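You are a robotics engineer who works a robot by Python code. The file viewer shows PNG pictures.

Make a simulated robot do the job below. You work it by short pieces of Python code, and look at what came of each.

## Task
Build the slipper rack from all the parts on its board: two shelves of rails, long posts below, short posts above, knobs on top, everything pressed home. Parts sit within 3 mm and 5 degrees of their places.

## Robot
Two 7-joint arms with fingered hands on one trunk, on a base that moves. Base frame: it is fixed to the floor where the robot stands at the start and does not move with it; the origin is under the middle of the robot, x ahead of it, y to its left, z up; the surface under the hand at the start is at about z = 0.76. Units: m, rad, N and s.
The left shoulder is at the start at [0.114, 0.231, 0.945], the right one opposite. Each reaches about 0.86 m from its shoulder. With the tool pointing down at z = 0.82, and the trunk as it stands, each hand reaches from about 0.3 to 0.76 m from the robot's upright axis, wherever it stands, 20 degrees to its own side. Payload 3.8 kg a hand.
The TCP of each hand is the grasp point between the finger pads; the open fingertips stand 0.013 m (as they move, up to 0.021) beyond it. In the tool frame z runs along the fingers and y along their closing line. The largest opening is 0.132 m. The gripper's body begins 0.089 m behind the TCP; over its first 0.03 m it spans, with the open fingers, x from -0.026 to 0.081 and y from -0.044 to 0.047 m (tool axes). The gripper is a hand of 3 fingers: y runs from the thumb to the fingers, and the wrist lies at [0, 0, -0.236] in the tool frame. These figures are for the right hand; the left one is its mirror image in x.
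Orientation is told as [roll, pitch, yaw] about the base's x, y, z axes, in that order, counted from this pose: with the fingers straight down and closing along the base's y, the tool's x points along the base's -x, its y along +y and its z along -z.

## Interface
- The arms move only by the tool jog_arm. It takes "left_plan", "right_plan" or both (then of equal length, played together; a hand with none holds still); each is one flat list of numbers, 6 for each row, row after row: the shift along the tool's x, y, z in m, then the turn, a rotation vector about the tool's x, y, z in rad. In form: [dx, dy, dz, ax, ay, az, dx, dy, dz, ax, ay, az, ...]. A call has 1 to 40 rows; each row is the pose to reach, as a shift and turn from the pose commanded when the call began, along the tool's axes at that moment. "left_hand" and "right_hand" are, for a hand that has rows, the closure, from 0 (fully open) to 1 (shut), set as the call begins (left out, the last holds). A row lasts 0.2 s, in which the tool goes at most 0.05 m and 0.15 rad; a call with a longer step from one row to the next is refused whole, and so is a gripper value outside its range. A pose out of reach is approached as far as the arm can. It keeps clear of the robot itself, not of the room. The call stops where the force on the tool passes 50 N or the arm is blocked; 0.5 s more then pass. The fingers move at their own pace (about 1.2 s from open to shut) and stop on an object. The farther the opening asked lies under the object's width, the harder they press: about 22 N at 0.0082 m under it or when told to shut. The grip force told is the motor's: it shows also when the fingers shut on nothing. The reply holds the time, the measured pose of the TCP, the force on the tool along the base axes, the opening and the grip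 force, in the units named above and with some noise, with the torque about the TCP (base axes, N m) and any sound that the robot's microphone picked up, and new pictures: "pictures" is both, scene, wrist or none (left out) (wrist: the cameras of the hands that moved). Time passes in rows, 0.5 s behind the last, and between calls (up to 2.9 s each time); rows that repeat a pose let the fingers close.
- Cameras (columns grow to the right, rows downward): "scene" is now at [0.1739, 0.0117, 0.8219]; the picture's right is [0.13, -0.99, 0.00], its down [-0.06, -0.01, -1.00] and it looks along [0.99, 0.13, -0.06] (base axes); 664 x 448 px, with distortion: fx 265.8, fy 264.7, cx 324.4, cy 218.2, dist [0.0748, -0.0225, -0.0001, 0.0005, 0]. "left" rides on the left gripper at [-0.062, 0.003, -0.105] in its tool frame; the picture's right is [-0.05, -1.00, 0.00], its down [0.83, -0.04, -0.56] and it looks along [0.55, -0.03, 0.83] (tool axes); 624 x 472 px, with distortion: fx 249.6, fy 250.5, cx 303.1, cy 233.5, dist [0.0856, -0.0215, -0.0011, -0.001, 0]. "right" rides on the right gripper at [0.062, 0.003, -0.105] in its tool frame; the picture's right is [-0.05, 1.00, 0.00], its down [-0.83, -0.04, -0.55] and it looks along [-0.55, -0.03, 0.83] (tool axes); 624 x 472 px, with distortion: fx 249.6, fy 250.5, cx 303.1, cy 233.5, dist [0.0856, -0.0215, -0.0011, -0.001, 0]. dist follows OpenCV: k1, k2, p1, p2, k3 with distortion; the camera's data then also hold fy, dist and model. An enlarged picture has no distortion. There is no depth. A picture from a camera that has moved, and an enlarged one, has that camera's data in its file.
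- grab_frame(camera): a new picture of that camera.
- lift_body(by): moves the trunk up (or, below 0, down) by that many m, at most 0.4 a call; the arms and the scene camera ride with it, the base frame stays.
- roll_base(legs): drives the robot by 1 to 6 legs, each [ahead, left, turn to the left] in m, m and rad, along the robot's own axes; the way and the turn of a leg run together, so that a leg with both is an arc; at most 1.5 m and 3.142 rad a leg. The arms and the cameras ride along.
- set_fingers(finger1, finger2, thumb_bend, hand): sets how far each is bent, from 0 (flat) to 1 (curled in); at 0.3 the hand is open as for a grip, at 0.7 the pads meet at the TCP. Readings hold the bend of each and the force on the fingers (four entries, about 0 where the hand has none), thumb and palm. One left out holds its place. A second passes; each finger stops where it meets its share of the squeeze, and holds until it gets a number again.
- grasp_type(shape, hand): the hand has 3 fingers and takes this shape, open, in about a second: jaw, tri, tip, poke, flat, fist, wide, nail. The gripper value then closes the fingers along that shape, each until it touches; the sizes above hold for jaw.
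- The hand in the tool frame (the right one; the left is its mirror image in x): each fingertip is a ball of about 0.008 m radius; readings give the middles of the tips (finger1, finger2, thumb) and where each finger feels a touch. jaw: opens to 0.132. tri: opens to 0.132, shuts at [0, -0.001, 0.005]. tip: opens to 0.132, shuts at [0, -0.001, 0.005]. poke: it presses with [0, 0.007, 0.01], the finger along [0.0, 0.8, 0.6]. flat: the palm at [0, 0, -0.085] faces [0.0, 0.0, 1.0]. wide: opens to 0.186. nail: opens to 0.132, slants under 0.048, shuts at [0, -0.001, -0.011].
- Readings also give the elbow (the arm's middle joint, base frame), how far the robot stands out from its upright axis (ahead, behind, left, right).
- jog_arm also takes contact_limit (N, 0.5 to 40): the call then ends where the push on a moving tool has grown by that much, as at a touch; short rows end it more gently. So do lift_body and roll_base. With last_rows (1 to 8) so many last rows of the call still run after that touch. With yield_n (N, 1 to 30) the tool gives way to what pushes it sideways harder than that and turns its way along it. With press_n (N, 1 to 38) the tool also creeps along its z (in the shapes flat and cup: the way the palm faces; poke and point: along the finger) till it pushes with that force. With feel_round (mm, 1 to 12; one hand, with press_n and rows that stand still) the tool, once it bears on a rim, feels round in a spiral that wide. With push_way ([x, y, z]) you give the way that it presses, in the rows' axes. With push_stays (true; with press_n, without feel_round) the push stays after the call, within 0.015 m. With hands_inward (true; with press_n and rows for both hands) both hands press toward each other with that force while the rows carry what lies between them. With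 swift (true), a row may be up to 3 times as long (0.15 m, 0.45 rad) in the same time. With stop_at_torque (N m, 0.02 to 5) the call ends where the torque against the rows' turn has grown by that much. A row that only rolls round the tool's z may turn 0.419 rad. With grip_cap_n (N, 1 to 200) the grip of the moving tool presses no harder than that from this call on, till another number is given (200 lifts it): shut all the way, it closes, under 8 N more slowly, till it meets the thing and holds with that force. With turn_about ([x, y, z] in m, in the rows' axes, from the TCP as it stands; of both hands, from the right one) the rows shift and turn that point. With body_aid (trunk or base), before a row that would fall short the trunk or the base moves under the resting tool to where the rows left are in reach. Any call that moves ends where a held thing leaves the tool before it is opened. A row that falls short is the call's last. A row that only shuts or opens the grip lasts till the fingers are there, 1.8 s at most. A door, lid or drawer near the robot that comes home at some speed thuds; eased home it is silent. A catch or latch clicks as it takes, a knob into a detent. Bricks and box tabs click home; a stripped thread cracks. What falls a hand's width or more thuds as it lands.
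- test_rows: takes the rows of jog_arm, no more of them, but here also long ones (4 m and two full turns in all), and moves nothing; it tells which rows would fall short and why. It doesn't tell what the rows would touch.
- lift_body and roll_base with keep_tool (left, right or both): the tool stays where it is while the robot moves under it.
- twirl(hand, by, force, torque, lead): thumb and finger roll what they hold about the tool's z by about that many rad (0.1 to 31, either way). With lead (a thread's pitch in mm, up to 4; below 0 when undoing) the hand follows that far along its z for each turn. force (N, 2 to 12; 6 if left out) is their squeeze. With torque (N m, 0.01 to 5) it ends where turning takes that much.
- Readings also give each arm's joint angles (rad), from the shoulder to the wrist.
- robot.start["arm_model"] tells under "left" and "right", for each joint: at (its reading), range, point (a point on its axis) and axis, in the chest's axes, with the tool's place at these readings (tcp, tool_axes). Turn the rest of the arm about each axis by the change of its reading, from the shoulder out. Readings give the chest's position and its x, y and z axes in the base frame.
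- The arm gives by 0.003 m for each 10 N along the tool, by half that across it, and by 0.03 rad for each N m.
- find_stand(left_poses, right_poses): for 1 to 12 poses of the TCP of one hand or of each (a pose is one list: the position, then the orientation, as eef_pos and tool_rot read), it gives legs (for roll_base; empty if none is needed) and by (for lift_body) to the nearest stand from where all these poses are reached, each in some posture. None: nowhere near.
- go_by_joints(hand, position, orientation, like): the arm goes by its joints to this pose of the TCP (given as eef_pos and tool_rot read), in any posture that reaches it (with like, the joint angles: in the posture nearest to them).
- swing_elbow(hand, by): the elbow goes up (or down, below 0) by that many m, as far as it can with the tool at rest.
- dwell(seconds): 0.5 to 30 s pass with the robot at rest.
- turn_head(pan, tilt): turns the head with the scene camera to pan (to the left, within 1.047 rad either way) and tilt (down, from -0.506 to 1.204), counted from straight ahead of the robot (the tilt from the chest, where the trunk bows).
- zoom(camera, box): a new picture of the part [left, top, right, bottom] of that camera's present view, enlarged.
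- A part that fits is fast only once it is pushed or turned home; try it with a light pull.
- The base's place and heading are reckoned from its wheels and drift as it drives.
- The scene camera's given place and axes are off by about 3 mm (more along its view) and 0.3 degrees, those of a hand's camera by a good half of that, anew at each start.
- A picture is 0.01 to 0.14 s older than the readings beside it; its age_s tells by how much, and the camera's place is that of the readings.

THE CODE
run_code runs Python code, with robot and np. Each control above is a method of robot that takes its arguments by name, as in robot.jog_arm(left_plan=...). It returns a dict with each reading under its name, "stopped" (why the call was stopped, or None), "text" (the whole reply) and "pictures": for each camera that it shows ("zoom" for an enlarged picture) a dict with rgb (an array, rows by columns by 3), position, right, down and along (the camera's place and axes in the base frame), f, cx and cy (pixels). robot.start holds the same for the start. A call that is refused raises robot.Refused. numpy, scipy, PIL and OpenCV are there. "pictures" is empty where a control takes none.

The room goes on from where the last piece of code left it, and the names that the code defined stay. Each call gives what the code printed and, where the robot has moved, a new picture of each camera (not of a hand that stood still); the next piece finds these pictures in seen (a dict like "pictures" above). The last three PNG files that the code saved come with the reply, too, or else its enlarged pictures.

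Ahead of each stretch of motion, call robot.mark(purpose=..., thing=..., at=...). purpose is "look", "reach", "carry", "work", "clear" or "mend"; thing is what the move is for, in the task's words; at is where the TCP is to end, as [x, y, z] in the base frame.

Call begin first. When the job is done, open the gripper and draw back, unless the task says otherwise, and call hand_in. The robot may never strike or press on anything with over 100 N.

Request:
begin()

```text
The code runs in /workdir/runs/start0.
time_s: 0.0
left_eef_pos: [0.3451, 0.1395, 1.0228]
left_tool_rot: [0.0, 0.001, -0.001]
left_wrist_force: [0.4, -0.3, -0.6]
left_torque: [0.0, 0.0, 0.0]
left_width: 0.1317
left_grasp_force: 0.0
left_shape: jaw
left_bend: [0.3, 0.3, 0.3]
left_finger forces: [0.0, 0.0, 0.1, 0.0, 0.0, 0.0]
left_fingertips: [[-0.0116, 0.0745, 0.0046], [0.0118, 0.0741, 0.0045], [-0.0002, -0.0752, 0.0041]]
left_joint angles: [2.726, 1.213, -1.025, 1.932, -0.752, 2.011, 0.03]
left_elbow: [0.3317, 0.3994, 1.1134]
right_eef_pos: [0.4663, -0.1834, 1.0022]
right_tool_rot: [0.001, -0.002, 0.0]
right_wrist_force: [-0.8, 0.3, 0.7]
right_torque: [0.01, -0.01, 0.0]
right_width: 0.1318
right_grasp_force: 0.1
right_shape: jaw
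right_bend: [0.3, 0.3, 0.3]
right_finger forces: [0.0, 0.0, 0.0, 0.1, 0.1, 0.0]
right_fingertips: [[0.0115, 0.0746, 0.0051], [-0.0122, 0.0735, 0.0046], [0.0, -0.0748, 0.0042]]
right_joint angles: [2.679, 1.258, -1.257, 1.662, 2.122, -2.011, -0.431]
right_elbow: [0.3364, -0.4127, 1.0966]
trunk travel left (down, up): [-0.225, 0.257]
robot x, y, heading: [0.0015, -0.0005, -0.003]
stands out: [0.516, 0.301, 0.472, 0.482]
chest position: [0.0688, -0.0001, 0.9311]
chest axes: [[0.8015, 0.0, -0.598], [0.0, 1.0, 0.0], [0.598, 0.0, 0.8015]]
head pan, tilt: [0.129, 0.063]
at 0 s; pictures: scene, right, left
```

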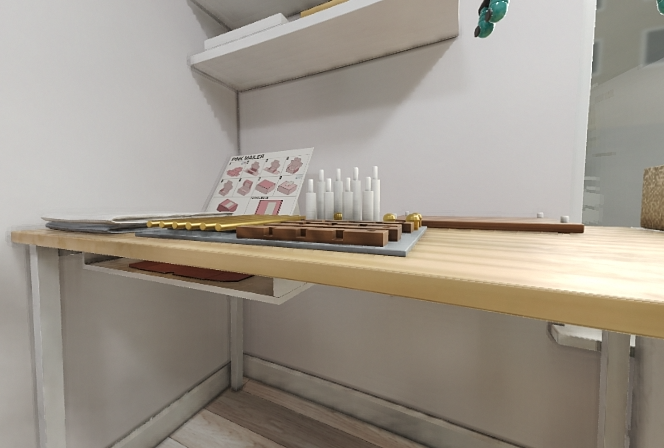

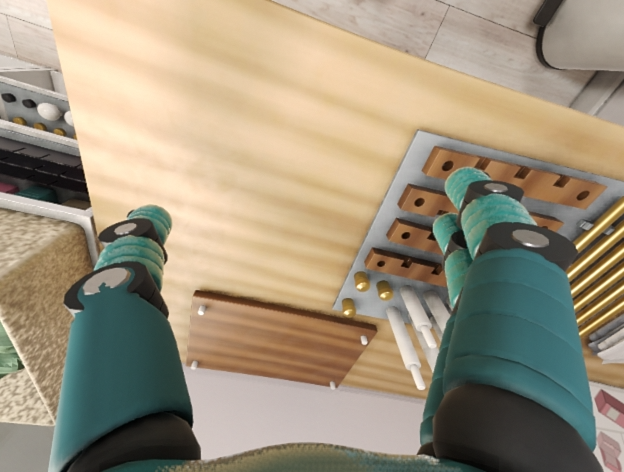

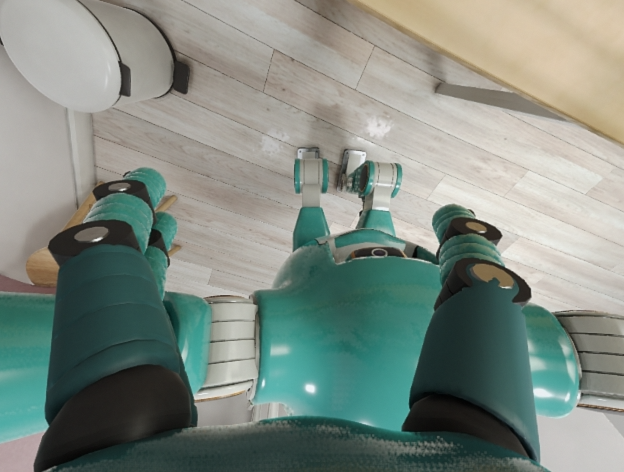

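```python
import json
s=robot.start
for k,v in s.items():
    if k in('pictures','text'): continue
    print(k, v)
for c,p in s['pictures'].items():
    print(c,{k:v for k,v in p.items() if k!='rgb'})
from PIL import Image
r=robot.zoom(camera='scene',box=[120,140,440,280])
print({k:v for k,v in r['pictures']['zoom'].items() if k!='rgb'}, r['pictures']['zoom']['rgb'].shape)
Image.fromarray(r['pictures']['zoom']['rgb']).save('a.png')
r=robot.zoom(camera='right',box=[320,110,624,400])
Image.fromarray(r['pictures']['zoom']['rgb']).save('b.png')
r=robot.zoom(camera='right',box=[170,260,400,420])
Image.fromarray(r['pictures']['zoom']['rgb']).save('c.png')
```

```text
stopped None
time_s 0.0
left_eef_pos [0.3451, 0.1395, 1.0228]
left_tool_rot [0.0, 0.001, -0.001]
left_wrist_force [0.4, -0.3, -0.6]
left_torque [0.0, 0.0, 0.0]
left_width 0.1317
left_grasp_force 0.0
left_shape jaw
left_bend [0.3, 0.3, 0.3]
left_finger forces [0.0, 0.0, 0.1, 0.0, 0.0, 0.0]
left_fingertips [[-0.0116, 0.0745, 0.0046], [0.0118, 0.0741, 0.0045], [-0.0002, -0.0752, 0.0041]]
left_joint angles [2.726, 1.213, -1.025, 1.932, -0.752, 2.011, 0.03]
left_elbow [0.3317, 0.3994, 1.1134]
right_eef_pos [0.4663, -0.1834, 1.0022]
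right_tool_rot [0.001, -0.002, 0.0]
right_wrist_force [-0.8, 0.3, 0.7]
right_torque [0.01, -0.01, 0.0]
right_width 0.1318
right_grasp_force 0.1
right_shape jaw
right_bend [0.3, 0.3, 0.3]
right_finger forces [0.0, 0.0, 0.0, 0.1, 0.1, 0.0]
right_fingertips [[0.0115, 0.0746, 0.0051], [-0.0122, 0.0735, 0.0046], [0.0, -0.0748, 0.0042]]
right_joint angles [2.679, 1.258, -1.257, 1.662, 2.122, -2.011, -0.431]
right_elbow [0.3364, -0.4127, 1.0966]
trunk travel left (down, up) [-0.225, 0.257]
robot x, y, heading [0.0015, -0.0005, -0.003]
stands out [0.516, 0.301, 0.472, 0.482]
chest position [0.0688, -0.0001, 0.9311]
chest axes [[0.8015, 0.0, -0.598], [0.0, 1.0, 0.0], [0.598, 0.0, 0.8015]]
head pan, tilt [0.129, 0.063]
arm_model {'left': {'at': [2.72603, 1.21335, -1.02538, 1.93121, -0.75241, 2.00992, 0.0295], 'range': [[-1.15192, 2.96706], [-0.40143, 2.56563], [-2.56563, 2.56563], [0.03491, 2.51327], [-2.86234, 2.86234], [-2.00713, 2.00713], [-3.00197, 3.00197]], 'point': [[0.02, 0.1739, 0.0], [0.0282, 0.2314, 0.0373], [0.0521, 0.2885, 0.1116], [0.1018, 0.3999, 0.3038], [0.0803, 0.3224, 0.3627], [0.0245, 0.1393, 0.4285], [0.0574, 0.1393, 0.3844]], 'axis': [[0.0, -0.9553, -0.2955], [-0.9149, -0.1193, 0.3856], [-0.2466, -0.591, -0.768], [0.9479, -0.3119, -0.0644], [0.2756, 0.9046, -0.3253], [0.8012, -0.0291, 0.5977], [-0.5979, 0.0004, 0.8015]], 'slides': [False, False, False, False, False, False, False], 'tcp': [0.1658, 0.1392, 0.2391], 'tool_axes': [[-0.8015, -0.0004, -0.5979], [-0.0001, 1.0, -0.0005], [0.5979, -0.0004, -0.8015]]}, 'right': {'at': [2.67925, 1.25856, -1.25716, 1.66155, 2.1218, -2.0101, -0.43022], 'range': [[-1.15192, 2.96706], [-0.40143, 2.56563], [-2.56563, 2.56563], [0.03491, 2.51327], [-2.86234, 2.86234], [-2.00713, 2.00713], [-3.00197, 3.00197]], 'point': [[0.02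, -0.1739, 0.0], [0.0291, -0.2315, 0.0369], [0.0539, -0.2924, 0.1078], [0.1139, -0.4118, 0.2921], [0.1261, -0.3499, 0.3694], [0.1357, -0.1835, 0.484], [0.1687, -0.1835, 0.44]], 'axis': [[0.0, -0.9553, 0.2955], [0.895, -0.1318, -0.4261], [0.2564, -0.6298, 0.7332], [-0.964, -0.1108, 0.2418], [0.0475, 0.8227, 0.5665], [0.7276, -0.4171, 0.5446], [0.5992, -0.0002, -0.8006]], 'slides': [False, False, False, False, False, False, False], 'tcp': [0.2773, -0.1835, 0.2948], 'tool_axes': [[-0.8006, -0.0001, -0.5992], [0.0001, 1.0, -0.0002], [0.5992, -0.0002, -0.8006]]}}
scene {'position': array([0.1739, 0.0117, 0.8219]), 'right': array([ 0.1282, -0.9917,  0.    ]), 'down': array([-0.062, -0.008, -0.998]), 'along': array([ 0.9898,  0.128 , -0.0625]), 'f': 265.8, 'cx': 324.4, 'cy': 218.2, 'fy': 264.7, 'dist': array([ 0.0748, -0.0225, -0.0001,  0.0005,  0.    ]), 'model': 'radial', 'age_s': 0.029}
right {'position': array([ 0.4049, -0.1797,  1.1081]), 'right': array([ 5.250e-02,  9.987e-01, -1.000e-04]), 'down': array([ 0.8301, -0.0436,  0.556 ]), 'along': array([ 0.5551, -0.0293, -0.8312]), 'f': 249.6, 'cx': 303.1, 'cy': 233.5, 'fy': 250.5, 'dist': array([ 0.0856, -0.0215, -0.0011, -0.001 ,  0.    ]), 'model': 'radial', 'age_s': 0.029}
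left {'position': array([0.406 , 0.1429, 1.1297]), 'right': array([ 5.260e-02, -9.986e-01,  1.000e-04]), 'down': array([-0.8309, -0.0437,  0.5547]), 'along': array([-0.554 , -0.0292, -0.832 ]), 'f': 249.6, 'cx': 303.1, 'cy': 233.5, 'fy': 250.5, 'dist': array([ 0.0856, -0.0215, -0.0011, -0.001 ,  0.    ]), 'model': 'radial', 'age_s': 0.022}
{'position': array([0.1739, 0.0117, 0.8219]), 'right': array([ 0.1282, -0.9917,  0.    ]), 'down': array([-0.062, -0.008, -0.998]), 'along': array([ 0.9898,  0.128 , -0.0625]), 'f': 566.0, 'cx': 421.0, 'cy': 240.5, 'age_s': 0.029} (447, 664, 3)
at 0 s; pictures: a.png, b.png, c.png
```

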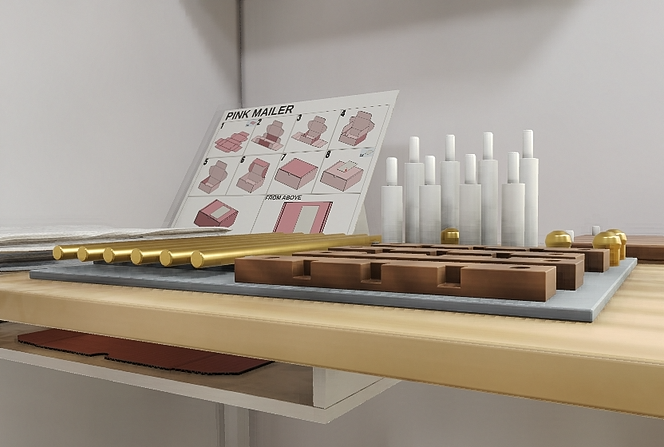

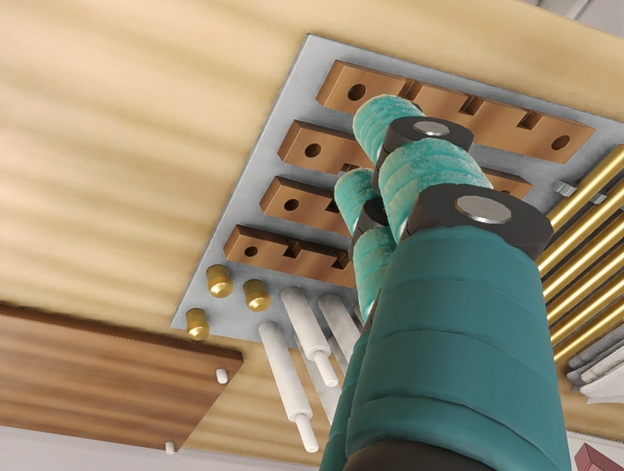

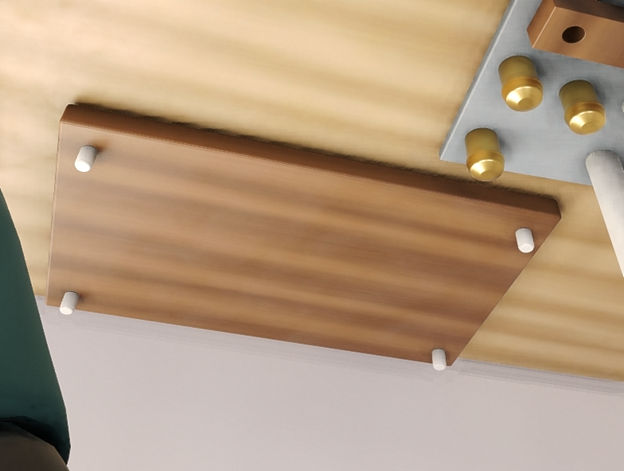

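```python
import cv2
from scipy.spatial.transform import Rotation as Rot
np.set_printoptions(precision=4,suppress=True,linewidth=160)
def ray(p,u,v):
    fx=p['f']; fy=p.get('fy',fx)
    if 'dist' in p and p['dist'] is not None:
        K=np.array([[fx,0,p['cx']],[0,fy,p['cy']],[0,0,1.]])
        x,y=cv2.undistortPointsIter(np.array([[[u,v]]],float),K,np.array(p['dist'],float),None,None,(3,50,1e-9)).ravel()
    else:
        x,y=(u-p['cx'])/fx,(v-p['cy'])/fy
    d=np.array(p['along'])+x*np.array(p['right'])+y*np.array(p['down'])
    return np.array(p['position'],float),d/np.linalg.norm(d)
def onz(p,u,v,z):
    o,d=ray(p,u,v); return o+d*(z-o[2])/d[2]
def proj(p,X):
    X=np.atleast_2d(X)-np.array(p['position'])
    R=np.array([p['right'],p['down'],p['along']])
    c=X@R.T
    x=c[:,0]/c[:,2]; y=c[:,1]/c[:,2]
    if 'dist' in p and p['dist'] is not None:
        k1,k2,p1,p2,k3=p['dist']; r2=x*x+y*y; f=1+k1*r2+k2*r2*r2+k3*r2**3
        x,y=x*f+2*p1*x*y+p2*(r2+2*x*x), y*f+p1*(r2+2*y*y)+2*p2*x*y
    return np.stack([p['cx']+p['f']*x,p['cy']+p.get('fy',p['f'])*y],1).squeeze()
def tri(*obs):
    A=np.zeros((3,3));b=np.zeros(3);rs=[]
    for p,u,v in obs:
        o,d=ray(p,u,v);M=np.eye(3)-np.outer(d,d);A+=M;b+=M@o;rs.append((o,M))
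    X=np.linalg.solve(A,b)
    return X,[float(np.linalg.norm(M@(X-o))) for o,M in rs]
S0=s['pictures']['scene'];R0=s['pictures']['right'];L0=s['pictures']['left']
print('grey', [onz(R0,u,v,0.765) for u,v in [(418,130),(333,308)]])
print('grey tri',tri((R0,418,130),(S0,406,251)))
print('grey tri',tri((R0,333,308),(S0,426,227)))
print('base',[onz(R0,u,v,0.775) for u,v in [(195,291),(377,326),(337,388),(187,365)]])
print('pins',[onz(R0,u,v,0.785) for u,v in [(202,311),(364,342),(332,386),(194,366)]])
print('pin tri',tri((R0,202,312),(S0,565,216)),tri((R0,194,367),(S0,540,212)))
print('table edge',[onz(R0,u,v,0.76) for u,v in [(275,0),(400,52),(520,94),(620,124),(50,0),(75,130),(95,230),(190,367),(420,398)]])
print('table',[onz(S0,u,v,0.76) for u,v in [(12,232),(200,250),(400,274),(660,305)]])
print('grey left',onz(S0,135,233,0.765))
```

```text
grey [array([ 0.4847, -0.0379,  0.765 ]), array([ 0.8197, -0.1403,  0.765 ])]
grey tri (array([ 0.4839, -0.0401,  0.7664]), [0.0014811795938065482, 0.001481179593806556])
grey tri (array([ 0.8211, -0.1414,  0.763 ]), [0.00144487257741129, 0.0014448725774113594])
base [array([ 0.7447, -0.3984,  0.775 ]), array([ 0.8668, -0.0494,  0.775 ]), array([ 1.1153, -0.1282,  0.775 ]), array([ 0.9834, -0.4832,  0.775 ])]
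pins [array([ 0.7884, -0.3937,  0.785 ]), array([ 0.9056, -0.0755,  0.785 ]), array([ 1.0838, -0.1424,  0.785 ]), array([ 0.9717, -0.4599,  0.785 ])]
pin tri (array([ 0.7822, -0.3908,  0.7919]), [0.001139777902459102, 0.0011397779024591838]) (array([ 0.9611, -0.4542,  0.7931]), [0.00035516892767851425, 0.0003551689276784419])
table edge [array([ 0.3569, -0.2051,  0.76  ]), array([ 0.4049, -0.0731,  0.76  ]), array([0.4556, 0.0722, 0.76  ]), array([0.4979, 0.2042, 0.76  ]), array([ 0.3503, -0.4255,  0.76  ]), array([ 0.4673, -0.4693,  0.76  ]), array([ 0.6137, -0.5216,  0.76  ]), array([ 1.0188, -0.4923,  0.76  ]), array([1.2041, 0.1051, 0.76  ])]
table [array([0.6411, 0.6929, 0.76  ]), array([0.4904, 0.212 , 0.76  ]), array([ 0.4053, -0.0233,  0.76  ]), array([ 0.3615, -0.164 ,  0.76  ])]
grey left [0.6115 0.4084 0.765 ]
at 0 s; pictures: none, as the robot has not moved
```

```python
th=np.radians(-19)
for name,P in [('far R',[0.961,-0.454]),('far L',[1.075,-0.14]),('near R',[0.782,-0.391])]:
  for z in (0.88,1.0):
    for hand in ('left','right'):
        try:
            r=robot.find_stand(**{hand+'_poses':[[P[0],P[1],z,0,0,th]]})
            print(name,z,hand,r['text'])
        except Exception as e: print('ERR',e)
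r=robot.zoom(camera='left',box=[200,100,460,300])
Image.fromarray(r['pictures']['zoom']['rgb']).save('a.png')
r=robot.zoom(camera='scene',box=[290,155,410,240])
Z1=r['pictures']['zoom']
Image.fromarray(r['pictures']['zoom']['rgb']).save('b.png')
r=robot.zoom(camera='scene',box=[480,150,664,280])
Image.fromarray(r['pictures']['zoom']['rgb']).save('c.png')
```

```text
far R 0.88 left legs: [[0.3, 0.0, 0.0], [0.0, 0.0, -1.571]]
by: 0.1
far R 0.88 right legs: [[0.375, 0.0, 0.0], [0.0, 0.0, 0.262]]
by: 0.2
far R 1.0 left legs: None
by: None
far R 1.0 right legs: [[0.375, 0.0, 0.0], [0.0, 0.0, 0.262]]
by: 0.2
far L 0.88 left legs: [[0.375, 0.075, 0.0], [0.0, 0.0, -1.047]]
by: 0.2
far L 0.88 right legs: [[0.45, 0.225, 0.0], [0.0, 0.0, 0.262]]
by: 0.2
far L 1.0 left legs: [[0.375, 0.075, 0.0], [0.0, 0.0, -1.047]]
by: 0.2
far L 1.0 right legs: [[0.45, 0.225, 0.0], [0.0, 0.0, 0.262]]
by: 0.2
near R 0.88 left legs: [[0.225, -0.075, 0.0], [0.0, 0.0, -1.047]]
by: 0.1
near R 0.88 right legs: [[0.225, -0.075, 0.0]]
by: 0.0
near R 1.0 left legs: [[0.225, -0.075, 0.0], [0.0, 0.0, -1.047]]
by: 0.1
near R 1.0 right legs: [[0.3, 0.0, 0.0]]
by: 0.1
at 0 s; pictures: scene, a.png, b.png, c.png
```

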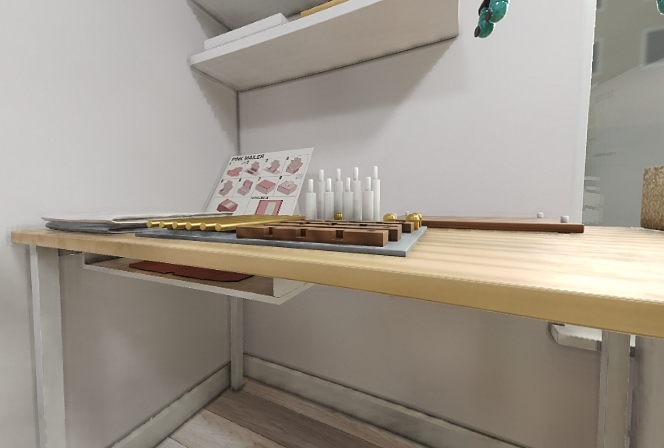

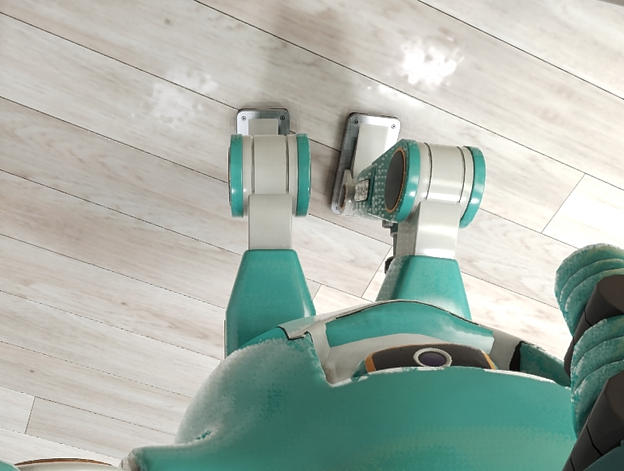

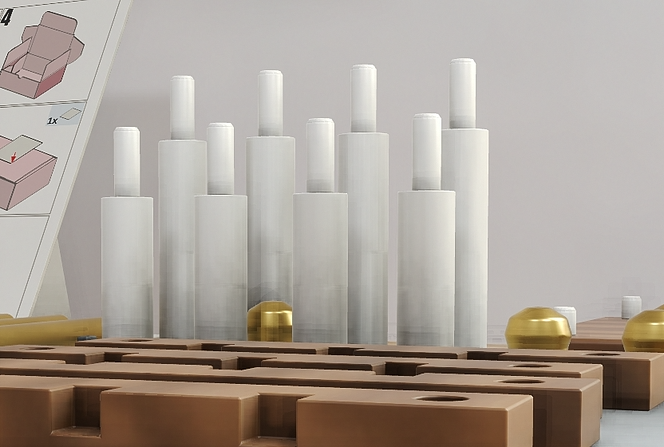

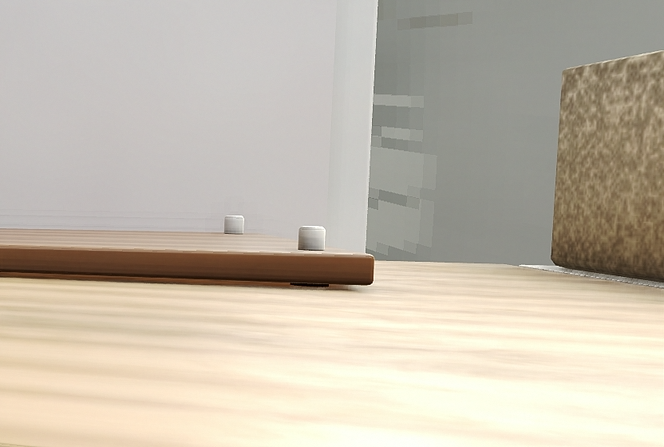

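```python
LOG=[]
def show(r,keys=None):
    ks=keys or ['stopped','time_s','left_eef_pos','left_tool_rot','right_eef_pos','right_tool_rot','trunk travel left (down, up)','robot x, y, heading','stands out','chest position','chest axes','head pan, tilt']
    for k in ks:
        if k in r: print(k,':',r[k])
robot.mark(purpose='look',thing='parts and board of the slipper rack',at=[0.4663,-0.1834,1.2])
r=robot.lift_body(by=0.2)
print(r['text'])
last=r
```

```text
time_s: 3.0
left_eef_pos: [0.3465, 0.1393, 1.2233]
left_tool_rot: [0.002, 0.004, 0.0]
left_wrist_force: [0.3, -0.2, -0.2]
left_torque: [-0.02, 0.02, 0.03]
left_width: 0.1317
left_grasp_force: 0.1
left_shape: jaw
left_bend: [0.3, 0.3, 0.3]
left_finger forces: [0.0, 0.1, 0.1, 0.1, 0.0, 0.0]
left_fingertips: [[-0.0116, 0.0745, 0.0046], [0.0118, 0.0741, 0.0045], [-0.0002, -0.0752, 0.0041]]
left_joint angles: [2.361, 1.147, -1.016, 1.813, -0.855, 2.014, -0.124]
left_elbow: [0.2916, 0.3947, 1.3144]
right_eef_pos: [0.4681, -0.1832, 1.2001]
right_tool_rot: [-0.001, 0.002, 0.0]
right_wrist_force: [-0.2, -0.6, 0.1]
right_torque: [-0.02, 0.01, -0.01]
right_width: 0.1318
right_grasp_force: 0.1
right_shape: jaw
right_bend: [0.3, 0.3, 0.3]
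right_finger forces: [0.1, 0.1, 0.0, 0.0, 0.0, 0.1]
right_fingertips: [[0.0115, 0.0746, 0.0051], [-0.0122, 0.0735, 0.0046], [0.0, -0.0748, 0.0042]]
right_joint angles: [2.307, 1.129, -1.203, 1.482, 2.033, -2.009, -0.567]
right_elbow: [0.3035, -0.3922, 1.2965]
trunk travel left (down, up): [-0.425, 0.057]
robot x, y, heading: [0.0016, -0.0005, -0.003]
stands out: [0.519, 0.28, 0.466, 0.462]
chest position: [0.0234, 0.0006, 1.1275]
chest axes: [[0.9386, 0.0, -0.3449], [0.0, 1.0, 0.0], [0.3449, 0.0, 0.9386]]
head pan, tilt: [0.129, 0.063]
at 3 s; pictures: scene, right, left
```

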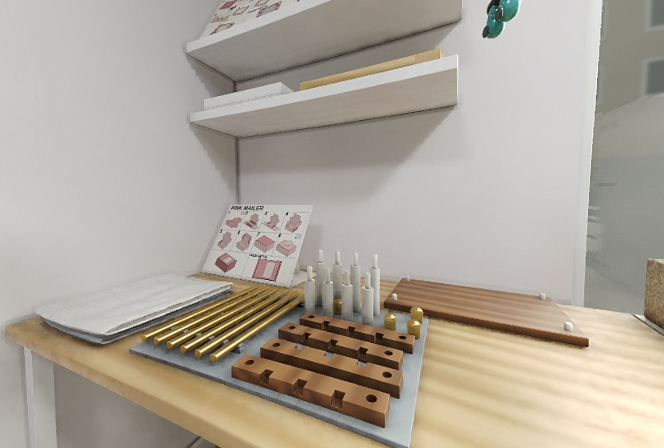

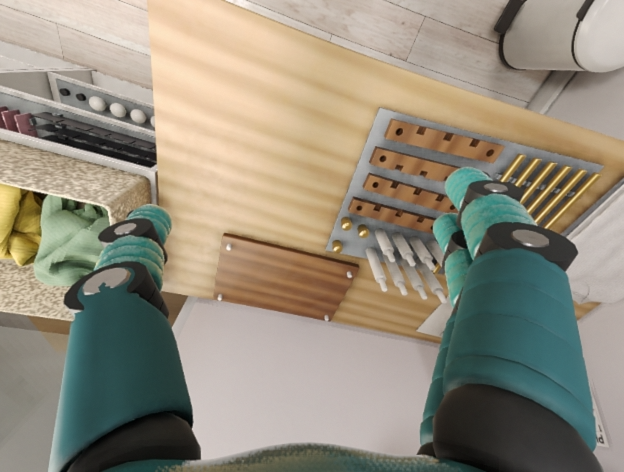

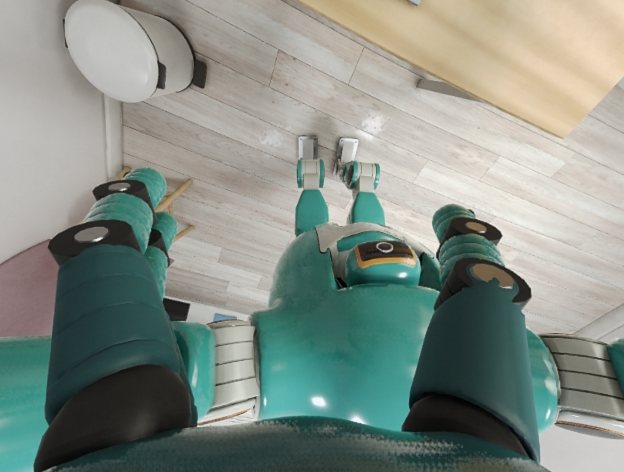

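```python
S1,R1,L1=seen['scene'],seen['right'],seen['left']
print({k:v for k,v in S1.items() if k!='rgb'})
def zoom(cam,box,name=None):
    p=robot.zoom(camera=cam,box=list(box))['pictures']['zoom']
    if name: Image.fromarray(p['rgb']).save(name)
    return p
Za=zoom('scene',[120,270,330,410],'a.png')
Zb=zoom('scene',[285,245,435,346],'b.png')
Zc=zoom('scene',[225,305,435,447],'c.png')
print('feet',onz(L1,308,137,0.03),onz(L1,349,139,0.03))
print('knee',tri((L0,310,162),(L1,310,160)))
```

```text
{'position': array([0.1937, 0.0117, 1.0312]), 'right': array([ 0.1282, -0.9917, -0.0001]), 'down': array([-0.0624, -0.008 , -0.998 ]), 'along': array([ 0.9898,  0.128 , -0.0629]), 'f': 265.8, 'cx': 324.4, 'cy': 218.2, 'fy': 264.7, 'dist': array([ 0.0748, -0.0225, -0.0001,  0.0005,  0.    ]), 'model': 'radial', 'age_s': 0.048}
feet [0.1077 0.1031 0.03  ] [ 0.1081 -0.1     0.03  ]
knee (array([ -4.732 ,  -0.575 , -14.8925]), [0.00026300385405184025, 0.00026300385405203237])
at 3 s; pictures: a.png, b.png, c.png
```

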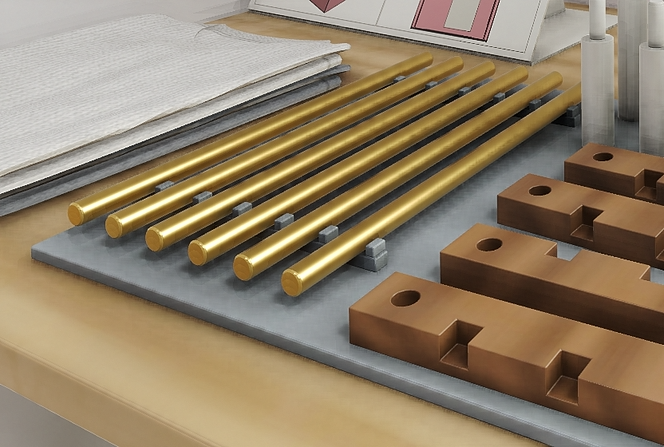

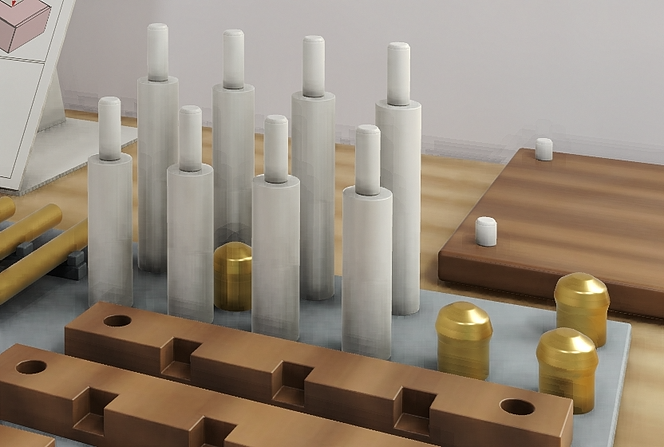

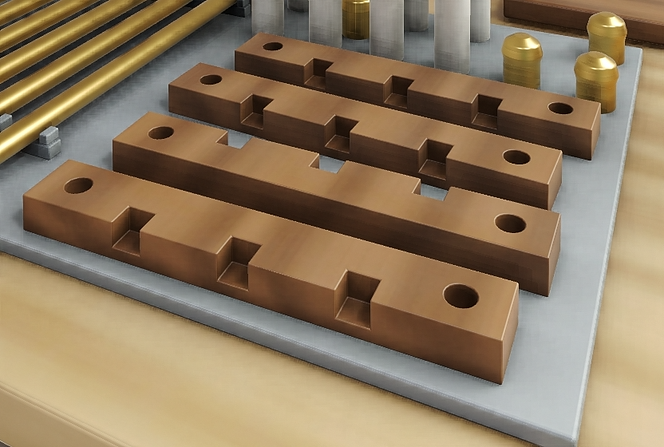

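```python
# posts: pin tops in Z1 (low view) and Zb (high view)
low={'s1':(126,127),'s2':(220,123),'s3':(320,119),'s4':(427,114),'l1':(182,76),'l2':(270,70),'l3':(364,65),'l4':(463,59)}
high={'s1':(109,99),'s2':(190,108),'s3':(276,117),'s4':(368,128),'l1':(157,25),'l2':(234,31),'l3':(314,38),'l4':(399,45)}
posts={}
for k in low:
    X,e=tri((Z1,*low[k]),(Zb,*high[k])); posts[k]=X; print(k,X,e)
print('shoulder s4',tri((Z1,427,191),(Zb,367,193)),'l4',tri((Z1,463,129),(Zb,398,104)))
d=np.dot(posts['s4']-Z1['position'],Z1['along']); print('dia',56/Z1['f']*d,'pin',28/Z1['f']*d)
Zd=zoom('scene',[378,265,488,339],'a.png')
Ze=zoom('scene',[495,280,605,354],'b.png')
Zf=zoom('right',[200,200,380,336],'c.png')
```

```text
s1 [0.8095 0.1274 0.8757] [0.00017557343124875542, 0.00017557343124876407]
s2 [0.7956 0.0824 0.8758] [0.0002704101193612386, 0.0002704101193612462]
s3 [0.7829 0.0375 0.8759] [0.00030569199970800466, 0.0003056919997081479]
s4 [ 0.7674 -0.0075  0.8761] [0.00032142465635541035, 0.00032142465635545]
l1 [0.8671 0.1098 0.9053] [5.05339949110777e-05, 5.05339949110303e-05]
l2 [0.8523 0.0645 0.9058] [0.0004889904732964895, 0.0004889904732964722]
l3 [0.8382 0.0196 0.9056] [0.00030333463525375264, 0.0003033346352537482]
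l4 [ 0.8239 -0.0252  0.9058] [0.0003007741722054825, 0.0003007741722054857]
shoulder s4 (array([ 0.767 , -0.0076,  0.8442]), [8.107192630350674e-05, 8.107192630350853e-05]) l4 (array([ 0.8238, -0.0253,  0.8743]), [4.0277962633648535e-05, 4.027796263356449e-05])
dia 0.023298232485425806 pin 0.011649116242712903
at 3 s; pictures: a.png, b.png, c.png
```

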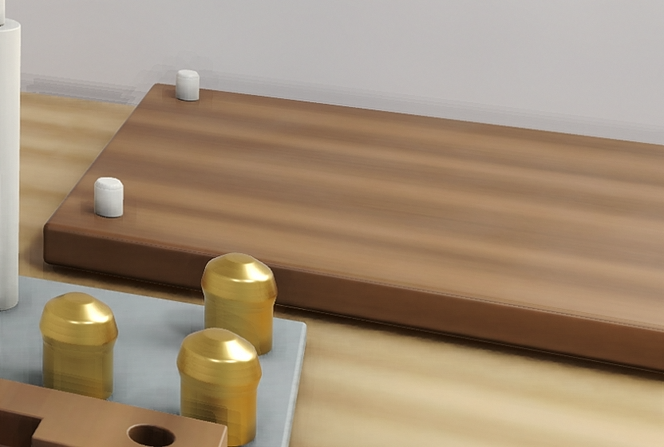

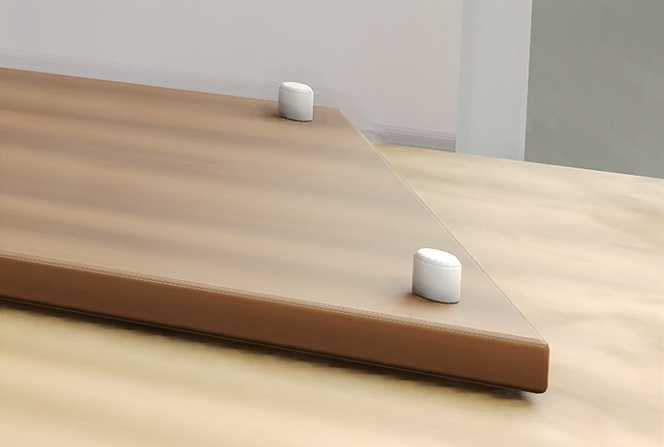

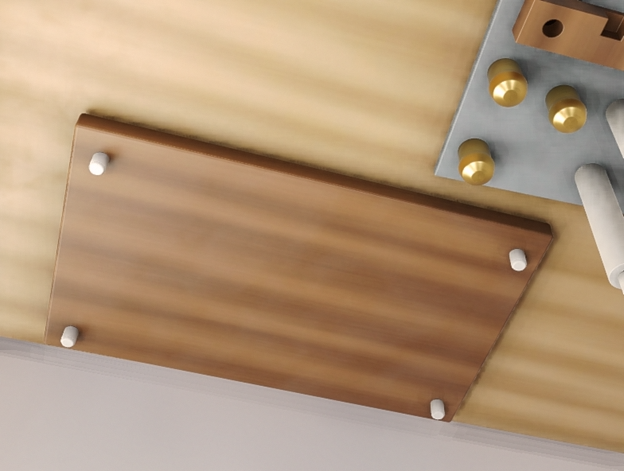

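```python
pins={}
for k,o in {'NL':((Zd,108,182),(Zf,518,262)),'FL':((Zd,187,72),(Zf,437,413)),'NR':((Ze,437,254),(Zf,97,167)),'FR':((Ze,296,86),(Zf,68,340))}.items():
    X,e=tri(*o);pins[k]=X;print(k,X,e)
for a,b in [('NL','FL'),('NR','FR'),('NL','NR'),('FL','FR')]:
    d=pins[b]-pins[a];print(a,b,np.linalg.norm(d),np.degrees(np.arctan2(d[1],d[0])))
for o in [((Zd,77,298),(Zf,568,117)),((Zd,218,334),(Zf,508,91)),((Zd,237,258),(Zf,478,172))]:
    print('knob',tri(*o))
print('grey corner',tri((Zd,306,322),(Zf,435,176)))
print('hole',tri((Zd,152,435),(Zf,552,28)))
zb=0.786
holes=[[(78,186),(461,295)],[(160,133),(510,223)],[(210,79),(516,157)],[(272,46),(560,109)]]
for h in holes:
    a,b=onz(Zc,*h[0],zb),onz(Zc,*h[1],zb);d=a-b;print(a,b,np.linalg.norm(d),np.degrees(np.arctan2(d[1],d[0])))
print([onz(Zc,*q,zb) for q in [(23,196),(69,159),(519,283),(503,339)]])
print('rails near',[onz(Za,*q,0.785) for q in [(76,215),(114,228),(153,241),(197,253),(242,267),(290,283)]])
print('rails far',[onz(Za,*q,0.785) for q in [(428,60),(459,64),(491,69),(524,74),(558,79)]])
Zg=zoom('right',[360,90,624,290],'a.png')
Zh=zoom('left',[230,110,450,310],'b.png')
Zi=zoom('scene',[170,20,480,230],'c.png')
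```

```text
NL [ 0.8954 -0.0793  0.7896] [0.0016693873944423317, 0.0016693873944423412]
FL [ 1.0804 -0.1441  0.7882] [0.0018795948279165921, 0.001879594827916557]
NR [ 0.7834 -0.3925  0.7916] [0.0008182366790753807, 0.0008182366790754069]
FR [ 0.9663 -0.4582  0.7895] [0.0010581411025284418, 0.0010581411025284953]
NL FL 0.1959924336962364 -19.301870679562366
NR FR 0.19432219265525014 -19.764546827061707
NL NR 0.3326345445419055 -109.67781461989105
FL FR 0.33421573262685356 -109.96442575870941
knob (array([ 0.7538, -0.0517,  0.7966]), [0.0007160804803210828, 0.0007160804803210334])
knob (array([ 0.7299, -0.0945,  0.7969]), [0.0006237113690813461, 0.0006237113690813487])
knob (array([ 0.7988, -0.1138,  0.7963]), [0.0012519485822871728, 0.0012519485822871524])
grey corner (array([ 0.8258, -0.1442,  0.7627]), [0.0027818000555634667, 0.0027818000555633734])
hole (array([ 0.6896, -0.0661,  0.7825]), [0.0021869712277224757, 0.002186971227722419])
[0.5737 0.176  0.786 ] [ 0.5235 -0.0042  0.786 ] 0.18707638048806782 74.43482054699432
[0.6253 0.1516 0.786 ] [ 0.5718 -0.0279  0.786 ] 0.1872258237839326 73.40833749805405
[0.6892 0.1403 0.786 ] [ 0.6263 -0.0361  0.786 ] 0.1872742380673718 70.37451627013907
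[0.7401 0.1111 0.786 ] [ 0.6792 -0.066   0.786 ] 0.1872199229598974 71.01967633568108
[array([0.5628, 0.1986, 0.786 ]), array([0.5953, 0.1899, 0.786 ]), array([ 0.5334, -0.0278,  0.786 ]), array([ 0.5026, -0.0187,  0.786 ])]
rails near [array([0.6278, 0.3944, 0.785 ]), array([0.6175, 0.3624, 0.785 ]), array([0.6077, 0.3317, 0.785 ]), array([0.5997, 0.3007, 0.785 ]), array([0.5905, 0.2696, 0.785 ]), array([0.5804, 0.2379, 0.785 ])]
rails far [array([0.9175, 0.2993, 0.785 ]), array([0.9105, 0.2684, 0.785 ]), array([0.9013, 0.2368, 0.785 ]), array([0.8925, 0.2053, 0.785 ]), array([0.8841, 0.1741, 0.785 ])]
at 3 s; pictures: a.png, b.png, c.png
```

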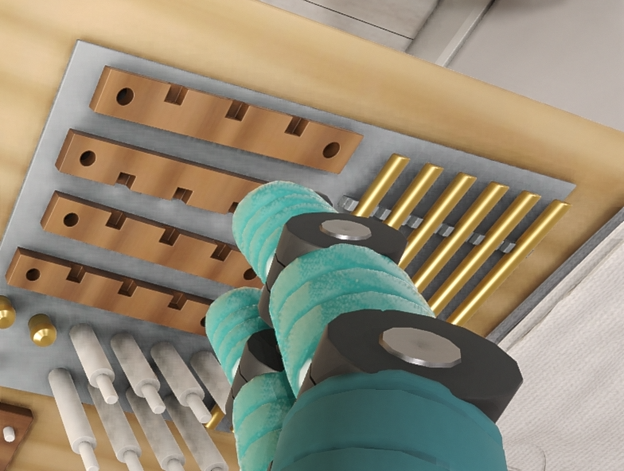

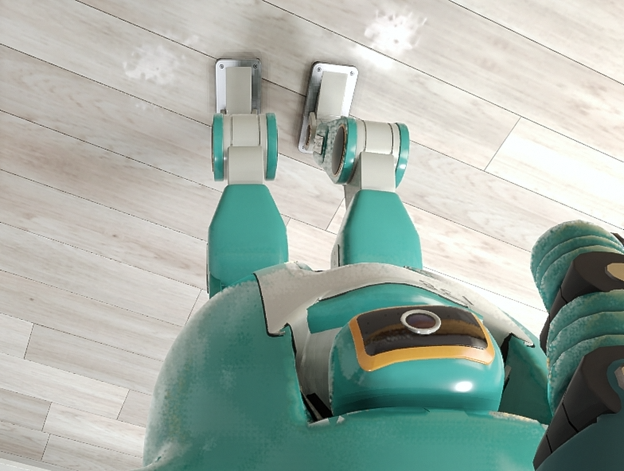

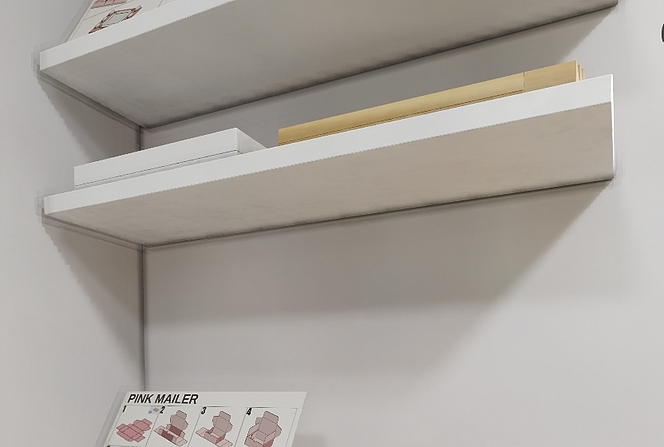

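```python
TH=np.radians(-19.6)
eA=np.array([np.cos(TH),np.sin(TH),0]);eB=np.array([-np.sin(TH),np.cos(TH),0]);eZ=np.array([0,0,1.])
def AB(X): X=np.asarray(X); return np.stack([X@eA,X@eB,X[...,2]],-1)
def W(a,b,z): return a*eA+b*eB+z*eZ
X,e=tri((S1,458,104),(S0,458,37));print('shelf back',AB(X),e)
print('shelf front',AB(onz(S1,458,67,X[2])),AB(onz(S1,191,121,X[2])))
print('table right edge',[AB(onz(R1,u,v,0.76)) for u,v in [(149,5),(154,100),(158,200),(163,290)]])
print('table corner', AB(onz(L1,563,137,0.76)),AB(onz(L1,322,0,0.76)),'leg foot',AB(onz(L1,420,85,0)))
print('basket',AB(tri((S1,646,259),(S0,645,168))[0]))
Zj=zoom('scene',[305,366,415,440],'a.png')
Zk=zoom('scene',[165,322,275,396],'b.png')
Zl=zoom('scene',[228,272,338,346],'c.png')
```

```text
shelf back [1.1509 0.1028 1.3361] [0.002046925404669286, 0.0020469254046690416]
shelf front [0.8912 0.0982 1.3361] [0.8891 1.0061 1.3361]
table right edge [array([ 0.451 , -0.2846,  0.76  ]), array([ 0.5855, -0.2847,  0.76  ]), array([ 0.8007, -0.285 ,  0.76  ]), array([ 1.1084, -0.275 ,  0.76  ])]
table corner [ 0.4118 -0.2812  0.76  ] [0.4177 0.2718 0.76  ] leg foot [ 0.4462 -0.2482  0.    ]
basket [ 1.0794 -0.2906  0.8971]
at 3 s; pictures: a.png, b.png, c.png
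```

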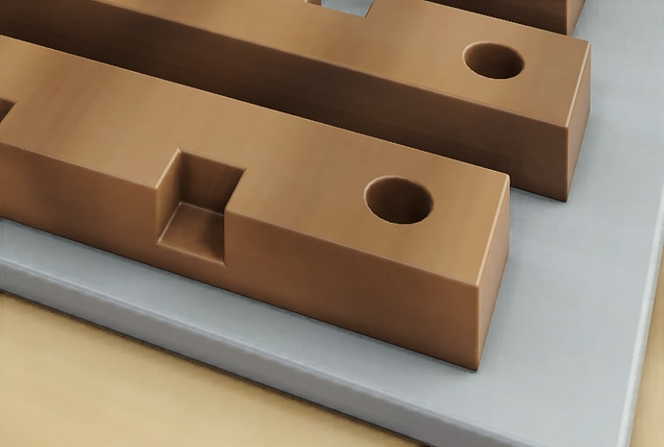

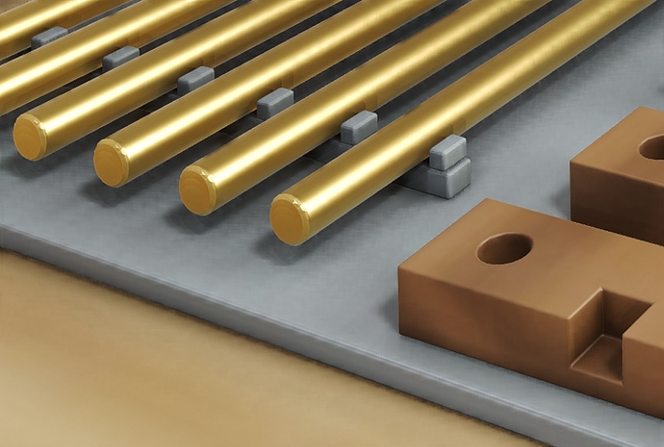

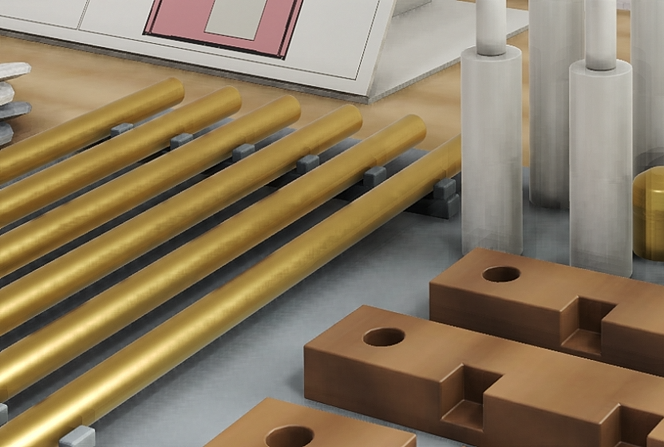

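```python
zb=0.784
def P(p,u,v,z=zb): return AB(onz(p,u,v,z))
def vert(p,top,bot,z=zb):
    T=onz(p,*top,z);o,d=ray(p,*bot);t=((T-o)[:2]@d[:2])/(d[:2]@d[:2]);return z-(o+t*d)[2]
print('end corners',P(Zj,477,286),P(Zj,510,175),'thick',vert(Zj,(477,286),(477,372)))
print('hole',P(Zj,398,200),'dia',P(Zj,363,197),P(Zj,434,203))
print('pocket',[P(Zj,*q) for q in [(156,189),(179,149),(246,169),(225,210)]],'depth',vert(Zj,(225,210),(224,265)))
print('other end',P(Zk,398,265),P(Zk,486,198),P(Zk,504,249),P(Zk,569,319),P(Zk,602,288))
for z in(0.778,0.78,0.783):
  print(z,'rail near',[P(Zk,*q,z) for q in [(28,138),(110,163),(196,191),(288,221)]])
  print('rail far',[P(Zl,*q,z) for q in [(177,90),(234,99),(293,108),(354,119),(418,130)]])
print('rail tri',tri((Zk,288,221),(Zg,400,157)),tri((Zk,196,191),(Zg,434,167)))
AM=s['arm_model']
def fk(q,hand='left'):
    m=AM[hand];R=np.eye(3);t=np.zeros(3);pts=[]
    for i in range(7):
        a=np.array(m['axis'][i]);a=a/np.linalg.norm(a);p=np.array(m['point'][i])
        pts.append(R@p+t)
        Ri=Rot.from_rotvec(a*(q[i]-m['at'][i])).as_matrix()
        t=R@(p-Ri@p)+t;R=R@Ri
    return R@np.array(m['tcp'])+t,R@np.array(m['tool_axes']).T,np.array(pts)
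C=np.array(last['chest position']);CA=np.array(last['chest axes']).T
p,R,pts=fk(last['left_joint angles']);print(C+CA@p,last['left_eef_pos']);print(CA@R);print(C+pts@CA.T)
```

```text
end corners [0.4812 0.1519 0.784 ] [0.5145 0.1536 0.784 ] thick 0.017504573619241626
hole [0.4966 0.1725 0.784 ] dia [0.4942 0.1793 0.784 ] [0.4992 0.1656 0.784 ]
pocket [array([0.4767, 0.2187, 0.784 ]), array([0.4899, 0.2195, 0.784 ]), array([0.4908, 0.2042, 0.784 ]), array([0.4777, 0.2035, 0.784 ])] depth 0.011891244766728648
other end [0.4669 0.3795 0.784 ] [0.4994 0.381  0.784 ] [0.484  0.3607 0.784 ] [0.4697 0.3275 0.784 ] [0.4826 0.3282 0.784 ]
0.778 rail near [array([0.4702, 0.5299, 0.778 ]), array([0.4722, 0.4962, 0.778 ]), array([0.4736, 0.4621, 0.778 ]), array([0.4749, 0.4278, 0.778 ])]
rail far [array([0.7851, 0.6073, 0.778 ]), array([0.787 , 0.5735, 0.778 ]), array([0.7892, 0.5401, 0.778 ]), array([0.7894, 0.5053, 0.778 ]), array([0.7903, 0.4707, 0.778 ])]
0.78 rail near [array([0.4679, 0.5263, 0.78  ]), array([0.4699, 0.4929, 0.78  ]), array([0.4712, 0.459 , 0.78  ]), array([0.4726, 0.425 , 0.78  ])]
rail far [array([0.7803, 0.6031, 0.78  ]), array([0.7822, 0.5696, 0.78  ]), array([0.7843, 0.5364, 0.78  ]), array([0.7846, 0.5019, 0.78  ]), array([0.7855, 0.4676, 0.78  ])]
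0.783 rail near [array([0.4644, 0.5209, 0.783 ]), array([0.4664, 0.4879, 0.783 ]), array([0.4677, 0.4544, 0.783 ]), array([0.4691, 0.4208, 0.783 ])]
rail far [array([0.7731, 0.5968, 0.783 ]), array([0.7749, 0.5637, 0.783 ]), array([0.7771, 0.5309, 0.783 ]), array([0.7774, 0.4968, 0.783 ]), array([0.7782, 0.4629, 0.783 ])]
rail tri (array([0.5923, 0.2469, 0.7788]), [0.0029458495694767166, 0.002945849569476738]) (array([0.6031, 0.2803, 0.7786]), [0.003180490611812794, 0.0031804906118126316])
[0.3451 0.1403 1.2231] [0.3465, 0.1393, 1.2233]
[[-0.9999 -0.0003 -0.0057]
 [-0.0004  1.      0.0004]
 [ 0.0057  0.0005 -0.9999]]
[[0.0422 0.1745 1.1206]
 [0.0671 0.2332 1.1469]
 [0.1318 0.289  1.1923]
 [0.2911 0.3961 1.3146]
 [0.3233 0.3217 1.3728]
 [0.3464 0.1403 1.4594]
 [0.3461 0.1403 1.4043]]
at 3 s; pictures: none, as the robot has not moved
```

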